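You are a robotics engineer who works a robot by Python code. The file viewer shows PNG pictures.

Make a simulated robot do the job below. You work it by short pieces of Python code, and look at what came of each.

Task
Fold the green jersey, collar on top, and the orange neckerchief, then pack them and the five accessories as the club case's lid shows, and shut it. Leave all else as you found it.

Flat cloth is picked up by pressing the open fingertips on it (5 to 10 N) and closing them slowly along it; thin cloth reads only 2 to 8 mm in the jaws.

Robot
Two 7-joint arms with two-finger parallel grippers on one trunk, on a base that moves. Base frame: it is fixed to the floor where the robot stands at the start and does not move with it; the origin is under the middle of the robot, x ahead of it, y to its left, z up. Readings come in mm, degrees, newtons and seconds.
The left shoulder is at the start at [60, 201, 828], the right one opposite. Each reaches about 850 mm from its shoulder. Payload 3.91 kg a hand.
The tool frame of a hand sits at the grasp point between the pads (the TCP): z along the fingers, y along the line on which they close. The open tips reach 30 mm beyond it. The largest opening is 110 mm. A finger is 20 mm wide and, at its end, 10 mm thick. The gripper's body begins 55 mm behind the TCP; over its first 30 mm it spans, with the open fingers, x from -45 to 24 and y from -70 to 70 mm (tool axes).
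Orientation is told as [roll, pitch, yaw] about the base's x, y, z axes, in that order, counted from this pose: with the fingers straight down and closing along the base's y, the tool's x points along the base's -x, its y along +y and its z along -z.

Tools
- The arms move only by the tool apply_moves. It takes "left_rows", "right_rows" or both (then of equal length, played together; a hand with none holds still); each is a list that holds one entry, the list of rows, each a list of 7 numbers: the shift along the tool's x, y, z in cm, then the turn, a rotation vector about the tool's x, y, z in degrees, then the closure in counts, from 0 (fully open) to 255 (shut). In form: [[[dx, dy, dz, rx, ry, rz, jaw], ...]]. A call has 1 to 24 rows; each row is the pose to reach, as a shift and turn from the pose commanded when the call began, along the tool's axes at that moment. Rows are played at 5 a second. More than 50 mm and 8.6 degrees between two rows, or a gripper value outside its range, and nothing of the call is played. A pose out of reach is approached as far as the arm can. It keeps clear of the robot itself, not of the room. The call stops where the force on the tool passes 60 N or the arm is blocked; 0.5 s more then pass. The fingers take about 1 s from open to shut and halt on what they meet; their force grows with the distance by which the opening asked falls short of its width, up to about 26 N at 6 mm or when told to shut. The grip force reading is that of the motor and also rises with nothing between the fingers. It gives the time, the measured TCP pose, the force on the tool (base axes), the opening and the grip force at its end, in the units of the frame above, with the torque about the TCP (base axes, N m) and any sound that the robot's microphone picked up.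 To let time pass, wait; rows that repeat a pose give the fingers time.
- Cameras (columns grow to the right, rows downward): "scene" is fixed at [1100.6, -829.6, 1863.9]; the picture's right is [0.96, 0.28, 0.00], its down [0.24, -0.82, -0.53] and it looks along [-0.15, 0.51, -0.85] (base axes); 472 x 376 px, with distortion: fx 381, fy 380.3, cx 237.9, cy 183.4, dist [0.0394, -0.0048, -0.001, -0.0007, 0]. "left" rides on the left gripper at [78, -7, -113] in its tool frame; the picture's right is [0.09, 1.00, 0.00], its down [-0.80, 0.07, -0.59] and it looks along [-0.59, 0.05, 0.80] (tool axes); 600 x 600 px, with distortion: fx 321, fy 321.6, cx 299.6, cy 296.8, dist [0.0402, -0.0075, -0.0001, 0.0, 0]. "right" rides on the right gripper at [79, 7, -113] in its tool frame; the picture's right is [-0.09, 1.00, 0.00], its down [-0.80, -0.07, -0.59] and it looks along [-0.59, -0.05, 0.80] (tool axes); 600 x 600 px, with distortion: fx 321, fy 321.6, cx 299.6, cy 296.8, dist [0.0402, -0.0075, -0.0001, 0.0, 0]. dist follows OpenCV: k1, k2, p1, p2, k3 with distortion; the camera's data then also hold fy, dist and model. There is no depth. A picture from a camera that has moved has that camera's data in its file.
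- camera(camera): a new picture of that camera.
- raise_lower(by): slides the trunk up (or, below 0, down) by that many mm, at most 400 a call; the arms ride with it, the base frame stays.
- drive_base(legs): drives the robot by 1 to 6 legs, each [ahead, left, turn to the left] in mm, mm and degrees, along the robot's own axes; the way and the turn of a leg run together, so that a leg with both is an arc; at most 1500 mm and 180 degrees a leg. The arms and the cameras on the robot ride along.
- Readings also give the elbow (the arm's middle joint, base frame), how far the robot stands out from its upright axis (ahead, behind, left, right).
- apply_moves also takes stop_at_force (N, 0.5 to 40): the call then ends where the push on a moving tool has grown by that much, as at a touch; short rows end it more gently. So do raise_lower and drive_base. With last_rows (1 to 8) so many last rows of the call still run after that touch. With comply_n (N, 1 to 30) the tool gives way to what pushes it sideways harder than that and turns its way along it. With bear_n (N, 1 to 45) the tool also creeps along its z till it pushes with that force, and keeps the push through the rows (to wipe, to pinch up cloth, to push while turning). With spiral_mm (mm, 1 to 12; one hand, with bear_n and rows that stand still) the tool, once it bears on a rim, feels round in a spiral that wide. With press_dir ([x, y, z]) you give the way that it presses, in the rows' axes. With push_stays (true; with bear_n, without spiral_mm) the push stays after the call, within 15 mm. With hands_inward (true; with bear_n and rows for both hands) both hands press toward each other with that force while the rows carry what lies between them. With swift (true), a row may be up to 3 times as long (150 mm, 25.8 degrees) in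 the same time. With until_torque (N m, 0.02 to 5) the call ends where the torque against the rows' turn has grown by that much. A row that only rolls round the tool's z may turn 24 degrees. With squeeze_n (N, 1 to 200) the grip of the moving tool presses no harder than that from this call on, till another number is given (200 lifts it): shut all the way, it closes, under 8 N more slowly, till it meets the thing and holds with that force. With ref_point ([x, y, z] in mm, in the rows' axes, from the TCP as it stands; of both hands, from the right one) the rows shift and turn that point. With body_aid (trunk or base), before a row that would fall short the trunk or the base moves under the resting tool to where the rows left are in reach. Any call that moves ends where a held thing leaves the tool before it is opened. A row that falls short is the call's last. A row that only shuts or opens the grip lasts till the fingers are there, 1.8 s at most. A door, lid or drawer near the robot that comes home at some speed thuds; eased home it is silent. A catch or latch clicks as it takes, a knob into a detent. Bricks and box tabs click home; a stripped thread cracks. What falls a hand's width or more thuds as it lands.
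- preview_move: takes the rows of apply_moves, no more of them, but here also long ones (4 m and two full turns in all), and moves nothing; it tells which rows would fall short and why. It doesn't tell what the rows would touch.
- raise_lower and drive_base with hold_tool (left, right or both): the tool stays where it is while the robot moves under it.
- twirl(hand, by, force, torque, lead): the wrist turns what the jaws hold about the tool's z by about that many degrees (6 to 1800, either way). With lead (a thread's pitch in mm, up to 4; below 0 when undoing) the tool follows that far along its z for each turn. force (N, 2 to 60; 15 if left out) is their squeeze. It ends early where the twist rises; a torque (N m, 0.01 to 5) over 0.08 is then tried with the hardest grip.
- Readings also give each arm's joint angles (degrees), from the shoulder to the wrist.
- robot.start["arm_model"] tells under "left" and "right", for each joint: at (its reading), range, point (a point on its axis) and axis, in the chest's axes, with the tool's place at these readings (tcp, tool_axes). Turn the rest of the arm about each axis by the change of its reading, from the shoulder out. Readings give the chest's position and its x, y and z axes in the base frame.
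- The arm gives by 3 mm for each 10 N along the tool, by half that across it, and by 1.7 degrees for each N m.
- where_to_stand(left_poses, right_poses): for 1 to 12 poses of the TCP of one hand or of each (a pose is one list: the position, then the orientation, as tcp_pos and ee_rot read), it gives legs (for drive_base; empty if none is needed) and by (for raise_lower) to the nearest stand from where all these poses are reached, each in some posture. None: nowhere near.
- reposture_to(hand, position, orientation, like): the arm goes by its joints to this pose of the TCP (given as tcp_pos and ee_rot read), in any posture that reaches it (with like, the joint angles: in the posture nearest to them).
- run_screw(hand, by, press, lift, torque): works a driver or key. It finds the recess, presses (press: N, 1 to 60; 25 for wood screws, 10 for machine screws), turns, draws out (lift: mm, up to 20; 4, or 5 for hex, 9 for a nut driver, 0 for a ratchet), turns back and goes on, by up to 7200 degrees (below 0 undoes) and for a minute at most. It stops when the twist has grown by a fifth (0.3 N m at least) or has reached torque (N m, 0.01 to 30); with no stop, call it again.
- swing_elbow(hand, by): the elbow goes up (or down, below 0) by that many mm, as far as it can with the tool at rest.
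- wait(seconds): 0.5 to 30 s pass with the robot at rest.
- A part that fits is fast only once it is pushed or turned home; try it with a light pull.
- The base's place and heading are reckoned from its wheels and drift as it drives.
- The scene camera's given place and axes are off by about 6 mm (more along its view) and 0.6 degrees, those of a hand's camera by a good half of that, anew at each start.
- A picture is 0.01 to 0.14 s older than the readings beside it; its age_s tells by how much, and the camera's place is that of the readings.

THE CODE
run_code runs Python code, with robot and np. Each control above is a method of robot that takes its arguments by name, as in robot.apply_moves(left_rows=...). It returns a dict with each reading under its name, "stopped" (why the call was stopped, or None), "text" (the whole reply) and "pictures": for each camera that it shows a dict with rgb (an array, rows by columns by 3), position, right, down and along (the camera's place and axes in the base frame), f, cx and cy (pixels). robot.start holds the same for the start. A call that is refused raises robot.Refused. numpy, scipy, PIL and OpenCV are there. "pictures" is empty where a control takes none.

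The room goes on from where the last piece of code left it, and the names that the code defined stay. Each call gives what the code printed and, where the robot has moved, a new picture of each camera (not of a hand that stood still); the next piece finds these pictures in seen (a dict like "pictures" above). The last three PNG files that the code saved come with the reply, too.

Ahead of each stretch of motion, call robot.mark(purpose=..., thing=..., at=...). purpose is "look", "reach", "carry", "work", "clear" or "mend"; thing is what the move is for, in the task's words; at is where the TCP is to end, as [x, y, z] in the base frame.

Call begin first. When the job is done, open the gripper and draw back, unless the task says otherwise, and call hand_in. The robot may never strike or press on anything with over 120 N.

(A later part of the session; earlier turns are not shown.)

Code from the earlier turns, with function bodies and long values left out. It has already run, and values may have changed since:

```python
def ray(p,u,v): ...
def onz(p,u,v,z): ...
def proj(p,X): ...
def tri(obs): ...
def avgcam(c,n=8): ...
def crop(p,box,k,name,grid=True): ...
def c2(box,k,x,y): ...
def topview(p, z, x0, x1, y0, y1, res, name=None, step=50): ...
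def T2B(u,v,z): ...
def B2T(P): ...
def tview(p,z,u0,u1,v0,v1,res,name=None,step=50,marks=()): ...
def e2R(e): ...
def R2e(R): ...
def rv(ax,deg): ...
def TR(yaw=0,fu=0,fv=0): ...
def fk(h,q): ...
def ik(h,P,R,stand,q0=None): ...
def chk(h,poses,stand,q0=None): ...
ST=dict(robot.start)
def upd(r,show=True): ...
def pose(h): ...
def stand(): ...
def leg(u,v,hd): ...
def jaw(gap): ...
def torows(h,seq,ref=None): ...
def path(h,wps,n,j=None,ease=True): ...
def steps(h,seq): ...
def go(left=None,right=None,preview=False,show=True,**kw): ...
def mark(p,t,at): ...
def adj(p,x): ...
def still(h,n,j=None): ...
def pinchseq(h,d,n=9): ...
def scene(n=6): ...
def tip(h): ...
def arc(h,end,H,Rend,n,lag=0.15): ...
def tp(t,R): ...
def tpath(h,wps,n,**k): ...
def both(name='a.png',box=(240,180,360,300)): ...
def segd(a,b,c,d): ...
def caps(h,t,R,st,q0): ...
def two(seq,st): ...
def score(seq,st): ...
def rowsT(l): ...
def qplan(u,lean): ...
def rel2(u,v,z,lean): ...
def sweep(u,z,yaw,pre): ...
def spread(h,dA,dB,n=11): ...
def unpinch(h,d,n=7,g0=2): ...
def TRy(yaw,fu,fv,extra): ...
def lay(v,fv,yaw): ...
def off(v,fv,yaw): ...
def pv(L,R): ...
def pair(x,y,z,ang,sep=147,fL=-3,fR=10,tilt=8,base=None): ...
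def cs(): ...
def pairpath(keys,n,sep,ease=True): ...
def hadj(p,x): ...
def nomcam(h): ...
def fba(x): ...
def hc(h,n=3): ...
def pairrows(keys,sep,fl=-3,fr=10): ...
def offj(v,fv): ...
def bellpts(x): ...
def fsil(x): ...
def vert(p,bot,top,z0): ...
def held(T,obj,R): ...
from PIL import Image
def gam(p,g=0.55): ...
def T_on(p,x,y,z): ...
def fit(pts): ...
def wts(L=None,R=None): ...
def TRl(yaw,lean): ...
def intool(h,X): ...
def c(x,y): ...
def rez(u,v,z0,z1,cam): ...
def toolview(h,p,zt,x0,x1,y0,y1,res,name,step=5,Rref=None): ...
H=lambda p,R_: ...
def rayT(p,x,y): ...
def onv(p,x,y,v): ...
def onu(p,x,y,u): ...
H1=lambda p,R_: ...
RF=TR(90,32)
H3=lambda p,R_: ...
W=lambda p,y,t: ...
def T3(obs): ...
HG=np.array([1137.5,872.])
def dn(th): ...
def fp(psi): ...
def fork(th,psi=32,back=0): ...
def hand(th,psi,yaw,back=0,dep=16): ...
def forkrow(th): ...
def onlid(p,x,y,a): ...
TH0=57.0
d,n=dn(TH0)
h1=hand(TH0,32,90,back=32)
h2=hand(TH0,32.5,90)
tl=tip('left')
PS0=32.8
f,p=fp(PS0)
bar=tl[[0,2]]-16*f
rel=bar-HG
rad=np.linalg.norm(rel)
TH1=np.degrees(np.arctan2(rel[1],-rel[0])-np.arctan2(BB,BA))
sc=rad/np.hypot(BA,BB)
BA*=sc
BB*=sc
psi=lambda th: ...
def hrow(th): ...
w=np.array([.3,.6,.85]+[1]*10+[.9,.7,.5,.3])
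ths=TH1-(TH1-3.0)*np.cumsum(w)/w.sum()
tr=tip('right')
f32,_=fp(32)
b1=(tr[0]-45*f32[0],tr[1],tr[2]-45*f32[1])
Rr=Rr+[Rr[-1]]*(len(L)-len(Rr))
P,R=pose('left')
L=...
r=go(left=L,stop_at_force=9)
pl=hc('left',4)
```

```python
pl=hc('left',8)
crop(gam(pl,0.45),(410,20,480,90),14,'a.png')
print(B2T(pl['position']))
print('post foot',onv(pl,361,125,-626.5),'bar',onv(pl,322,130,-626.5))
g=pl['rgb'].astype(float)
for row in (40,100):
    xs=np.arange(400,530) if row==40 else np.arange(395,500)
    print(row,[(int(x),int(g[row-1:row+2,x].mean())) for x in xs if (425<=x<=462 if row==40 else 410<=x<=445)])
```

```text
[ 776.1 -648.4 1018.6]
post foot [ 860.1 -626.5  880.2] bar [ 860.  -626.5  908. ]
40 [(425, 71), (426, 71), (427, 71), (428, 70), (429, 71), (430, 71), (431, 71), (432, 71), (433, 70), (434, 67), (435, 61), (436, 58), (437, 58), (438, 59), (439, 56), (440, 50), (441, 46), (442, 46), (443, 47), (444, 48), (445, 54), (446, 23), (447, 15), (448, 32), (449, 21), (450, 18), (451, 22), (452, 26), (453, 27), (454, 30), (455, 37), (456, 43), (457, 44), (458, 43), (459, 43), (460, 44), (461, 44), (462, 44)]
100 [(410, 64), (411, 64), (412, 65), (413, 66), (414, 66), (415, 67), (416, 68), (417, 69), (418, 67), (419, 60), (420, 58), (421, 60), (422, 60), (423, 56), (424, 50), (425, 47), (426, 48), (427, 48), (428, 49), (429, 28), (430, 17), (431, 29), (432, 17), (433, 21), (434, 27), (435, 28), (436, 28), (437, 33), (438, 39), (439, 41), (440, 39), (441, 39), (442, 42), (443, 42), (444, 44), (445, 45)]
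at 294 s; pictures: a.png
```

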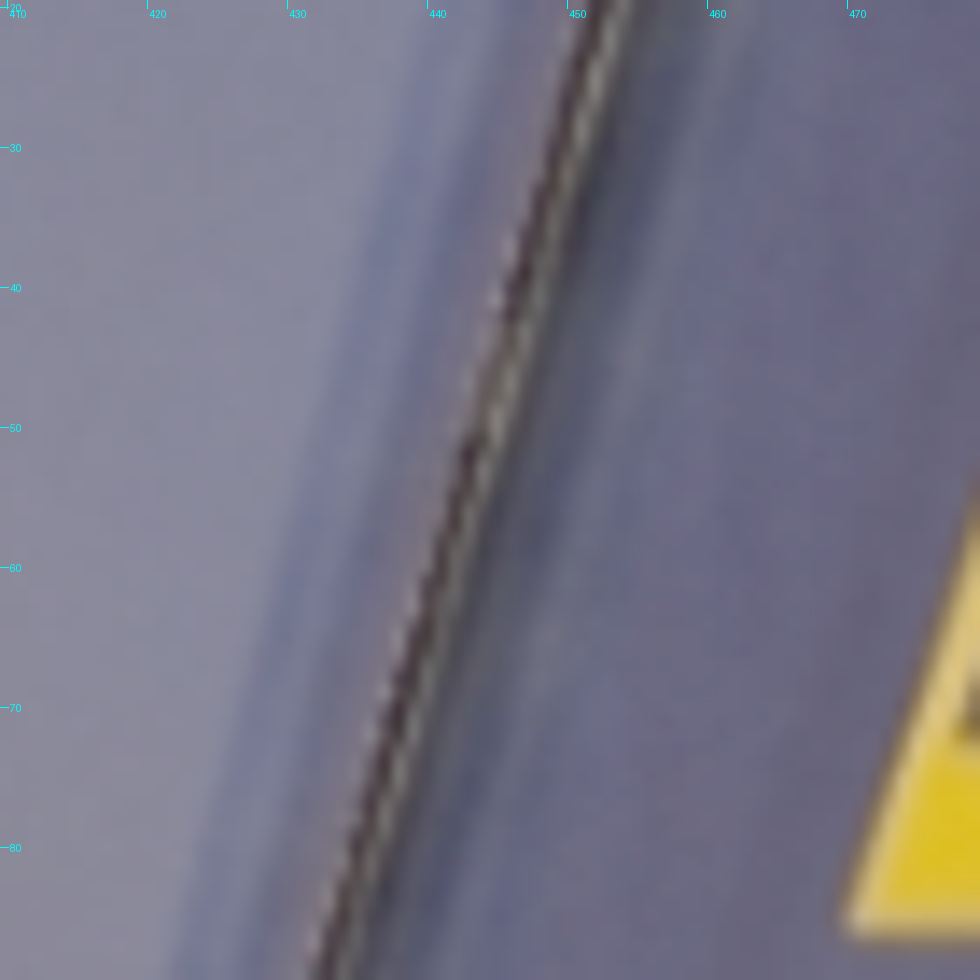

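```python
P,R=pose('left')
L=[(P+T2B(-0.4-0.135*dz,0,-dz)-T2B(0,0,0),R,255) for dz in (2.5,5,7.3,9.3,11,12.5,14,15.5,17)]
r=go(left=L,stop_at_force=12)
pl=hc('left',6); crop(gam(pl,0.45),(400,20,470,90),12,'a.png')
print(tip('left'))
```

```text
t 296.6 stopped stopped in row 9 (left hand): the force on the tool changed by as much as was asked; the commanded pose now lies on the row's line, as far along as the tool got
  left T [ 844.6 -569.7  921.1] rot [-41.8, -0.2, 102.4] F [-1.6  1.4 -0.2] gap 9.9 gf 15.0 q [-38.2, 57.1, 13.9, 121.2, 71.7, -55.6, 52.8]
  right T [ 891.  -816.4 1240.6] rot [-28.0, -0.1, 102.8] F [-0.1 -0.2 -0.1] gap 60.0 gf 0.0 q [2.2, -6.5, 4.2, 97.9, -20.7, 61.3, -87.5]
  > left joints allow a turn about the tool's z of: [360.0, -160.0]
  > heard: click
  > stops so far: 1
  > stopped in row 9 (left hand): the force on the tool changed by as much as was asked; the commanded pose now lies on the row's line, as far along as the tool got
[ 864.6 -569.6  898.7]
at 297 s; pictures: scene, left, a.png
```

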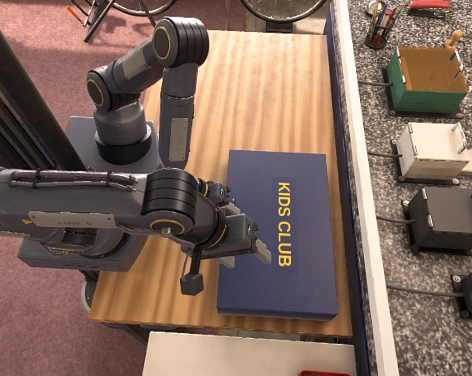

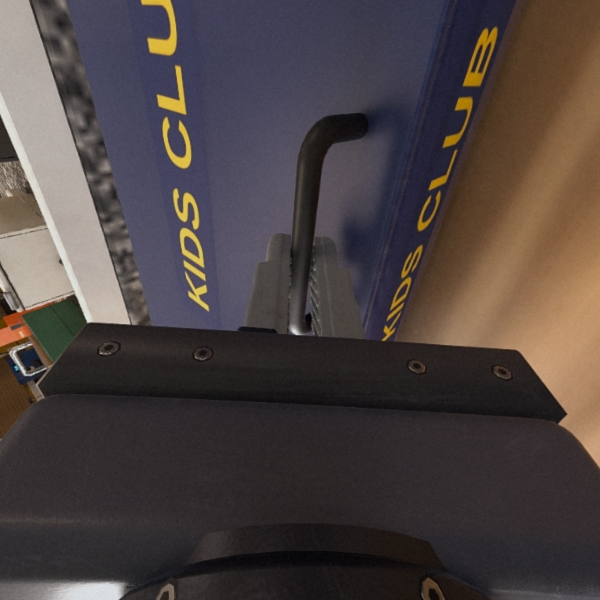

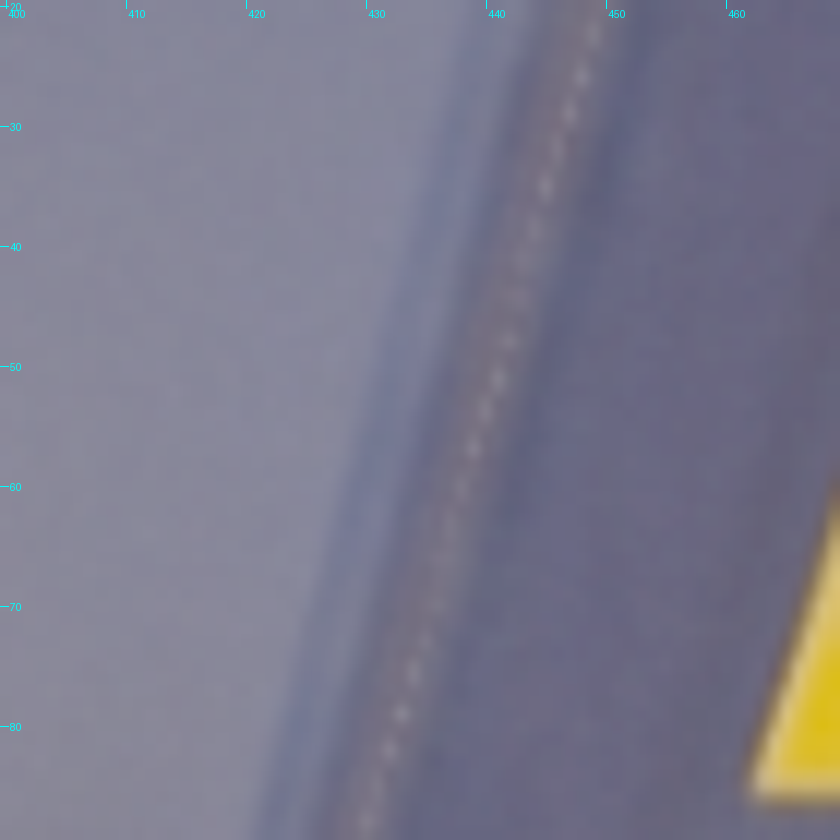

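```python
P,R=pose('left')
L=[(P+T2B(0.135*dz,0,dz)-T2B(0,0,0),R,255) for dz in (0.8,1.6,1.6)]
r=go(left=L)
print(ST.get('left_mean force'))
pl=hc('left',6); crop(gam(pl,0.45),(400,20,470,90),12,'a.png')
```

```text
t 297.8 stopped None
  left T [ 844.7 -569.7  921.3] rot [-41.2, -0.2, 102.3] F [-1.6  0.5 -2.4] gap 9.9 gf 15.0 q [-37.9, 56.8, 14.0, 121.1, 72.4, -55.0, 51.9]
  right T [ 891.  -816.4 1240.5] rot [-28.0, -0.1, 102.8] F [-0.2 -0.1  0. ] gap 60.0 gf 0.1 q [2.2, -6.6, 4.2, 98.0, -20.7, 61.2, -87.5]
  > left joints allow a turn about the tool's z of: [360.0, -160.0]
  > stops so far: 1
[-1.62, 1.05, 0.0]
at 298 s; pictures: scene, a.png
```

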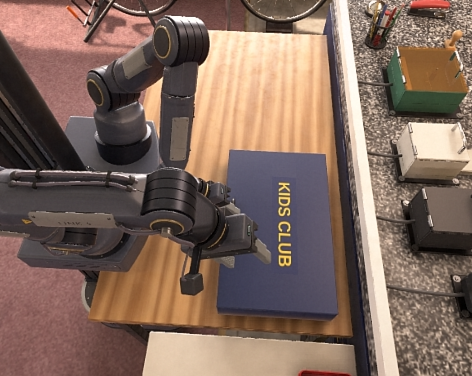

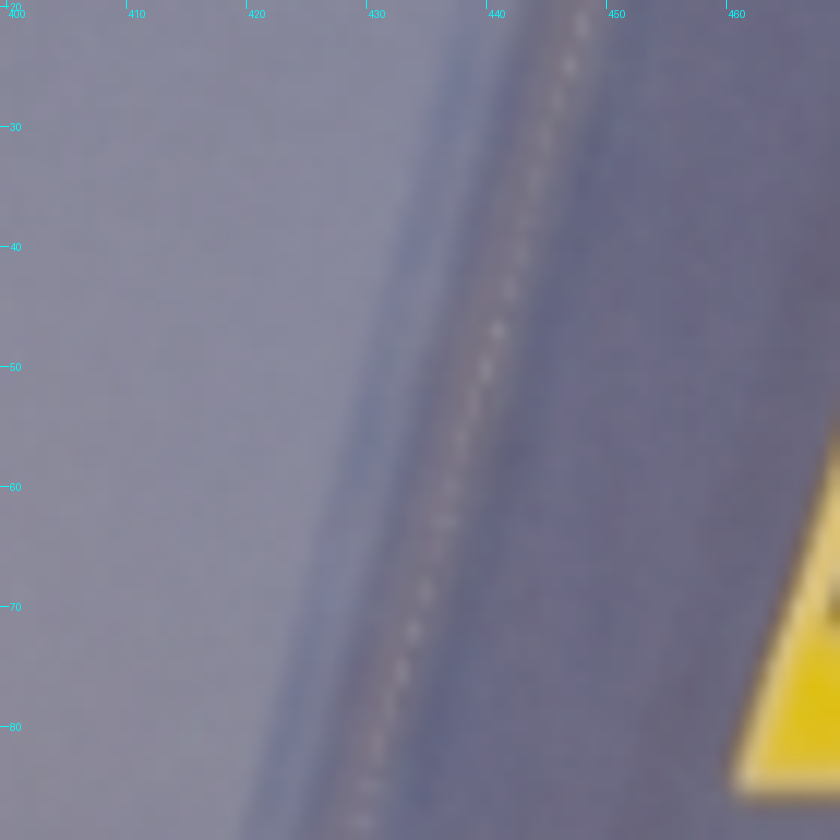

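```python
tl=tip('left'); P,R=pose('left'); f,p=fp(41.2)
endL=(820,-470,1060)
mark('clear',"club case's lid handle",tp(endL,TR(80,25)))
r=go(left=[(P,R,jaw(17))]*2)
L=tpath('left',[((tl[0]-42*f[0],tl[1],tl[2]-42*f[1]),R,jaw(18),3),((822,-545,985),TR(87,34),jaw(55),6),(endL,TR(80,25),0,10)],10)
r=go(left=L,preview=True)
if 'every row is in reach' in r['text']:
    r=go(left=L)
    acc=[scene()['rgb'].astype(float) for _ in range(4)]
    ps=scene(); ps['rgb']=np.mean(acc,0).astype(np.uint8)
    Image.fromarray(ps['rgb']).resize((1180,940),Image.LANCZOS).save('a.png')
    Image.fromarray(robot.start['pictures']['scene']['rgb']).resize((1180,940),Image.LANCZOS).save('b.png')
```

```text
t 299.6 stopped None
  left T [ 845.6 -569.7  922.1] rot [-41.1, -0.3, 102.8] F [-1.1  1.1 -0.2] gap 16.7 gf 0.1 q [-38.0, 56.7, 14.1, 120.7, 73.2, -55.0, 51.5]
  right T [ 891.  -816.4 1240.4] rot [-28.0, -0.1, 102.8] F [-0.3 -0.1 -0.1] gap 60.0 gf 0.1 q [2.2, -6.5, 4.1, 98.0, -20.7, 61.2, -87.5]
  > left joints allow a turn about the tool's z of: [360.0, -160.0]
  > stops so far: 1
steps [(np.float64(31.3), np.float64(3.3))]
every row is in reach
t 302.2 stopped None
  left T [ 806.3 -468.9 1087.1] rot [-24.8, -4.2, 93.3] F [-0.2  0.8 -0.1] gap 109.8 gf 0.0 q [-18.6, 14.3, 30.2, 125.0, 128.0, -52.3, -20.3]
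  right T [ 891.  -815.9 1240.5] rot [-28.0, -0.1, 102.8] F [-0.3 -0.1  0. ] gap 60.0 gf 0.0 q [2.2, -6.5, 4.1, 97.9, -20.7, 61.2, -87.5]
  > left joints allow a turn about the tool's z of: [160.0, -200.0]
  > stops so far: 1
at 302 s; pictures: scene, left, a.png, b.png
```

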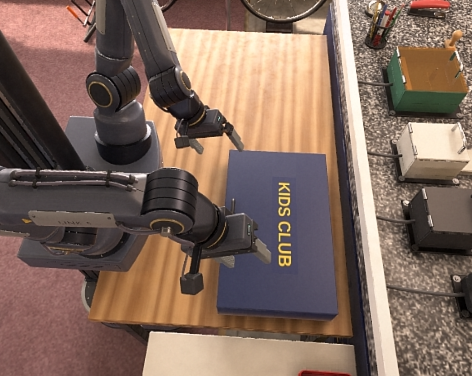

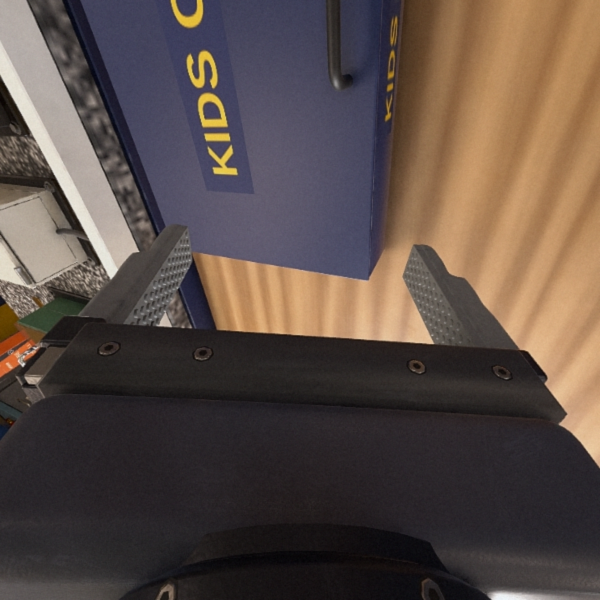

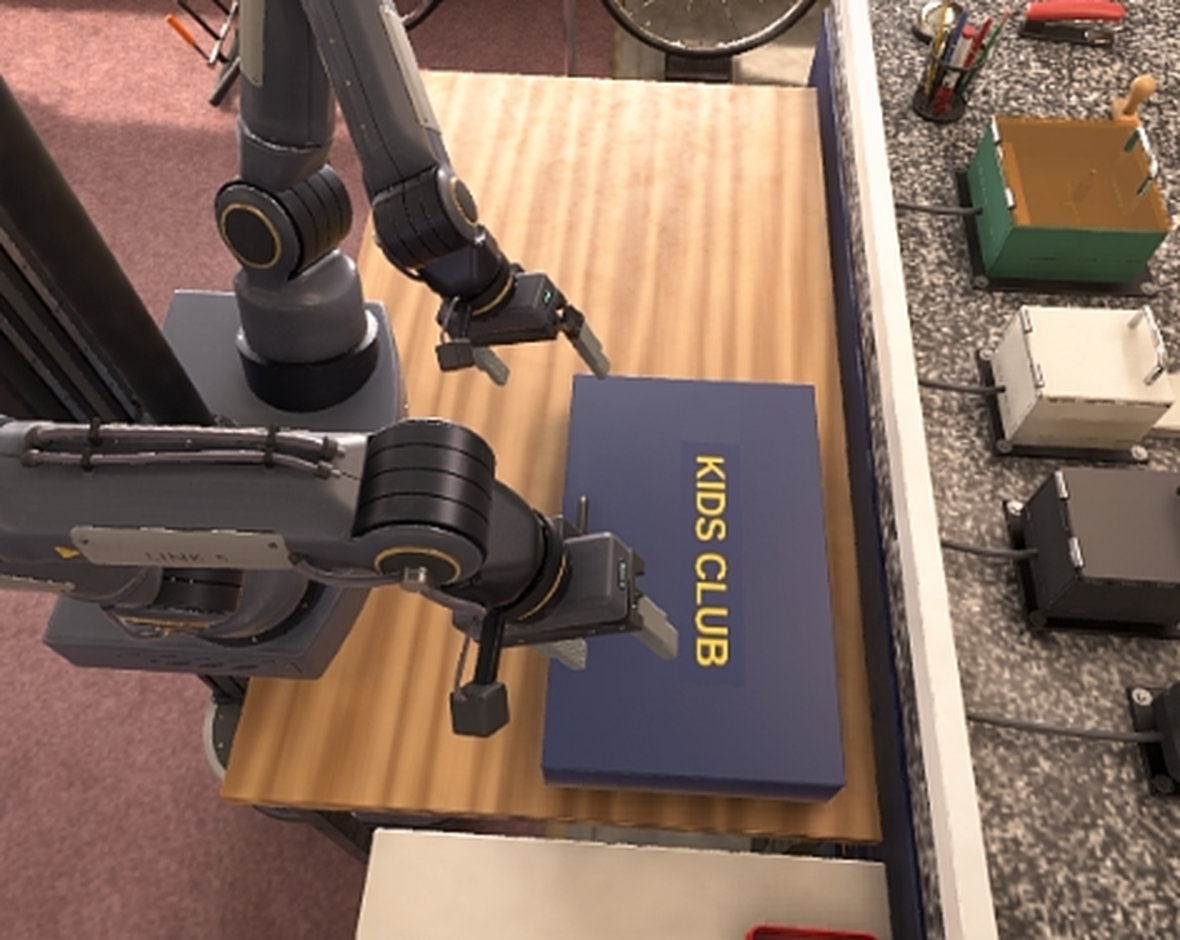

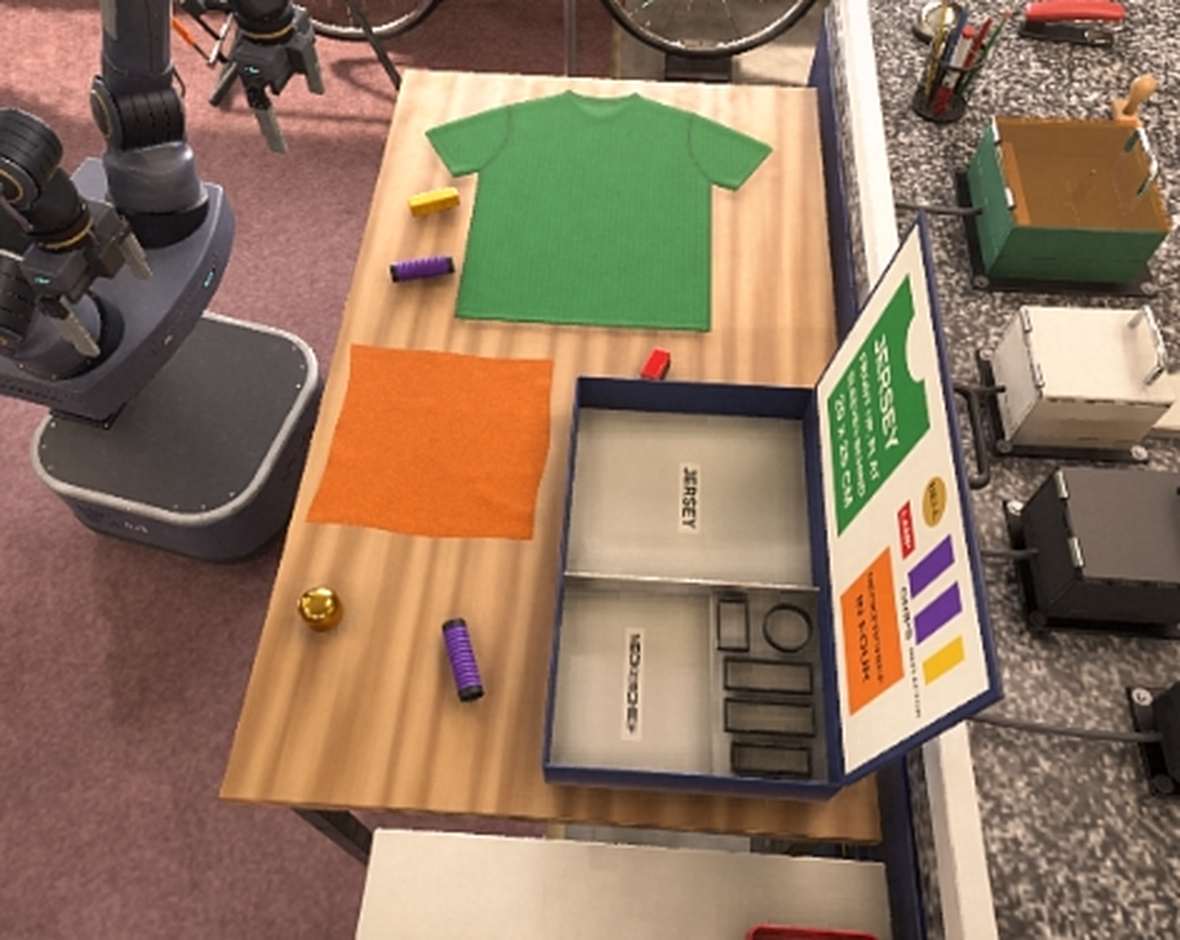

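Request:
hand_in()

```text
Handed in.
```

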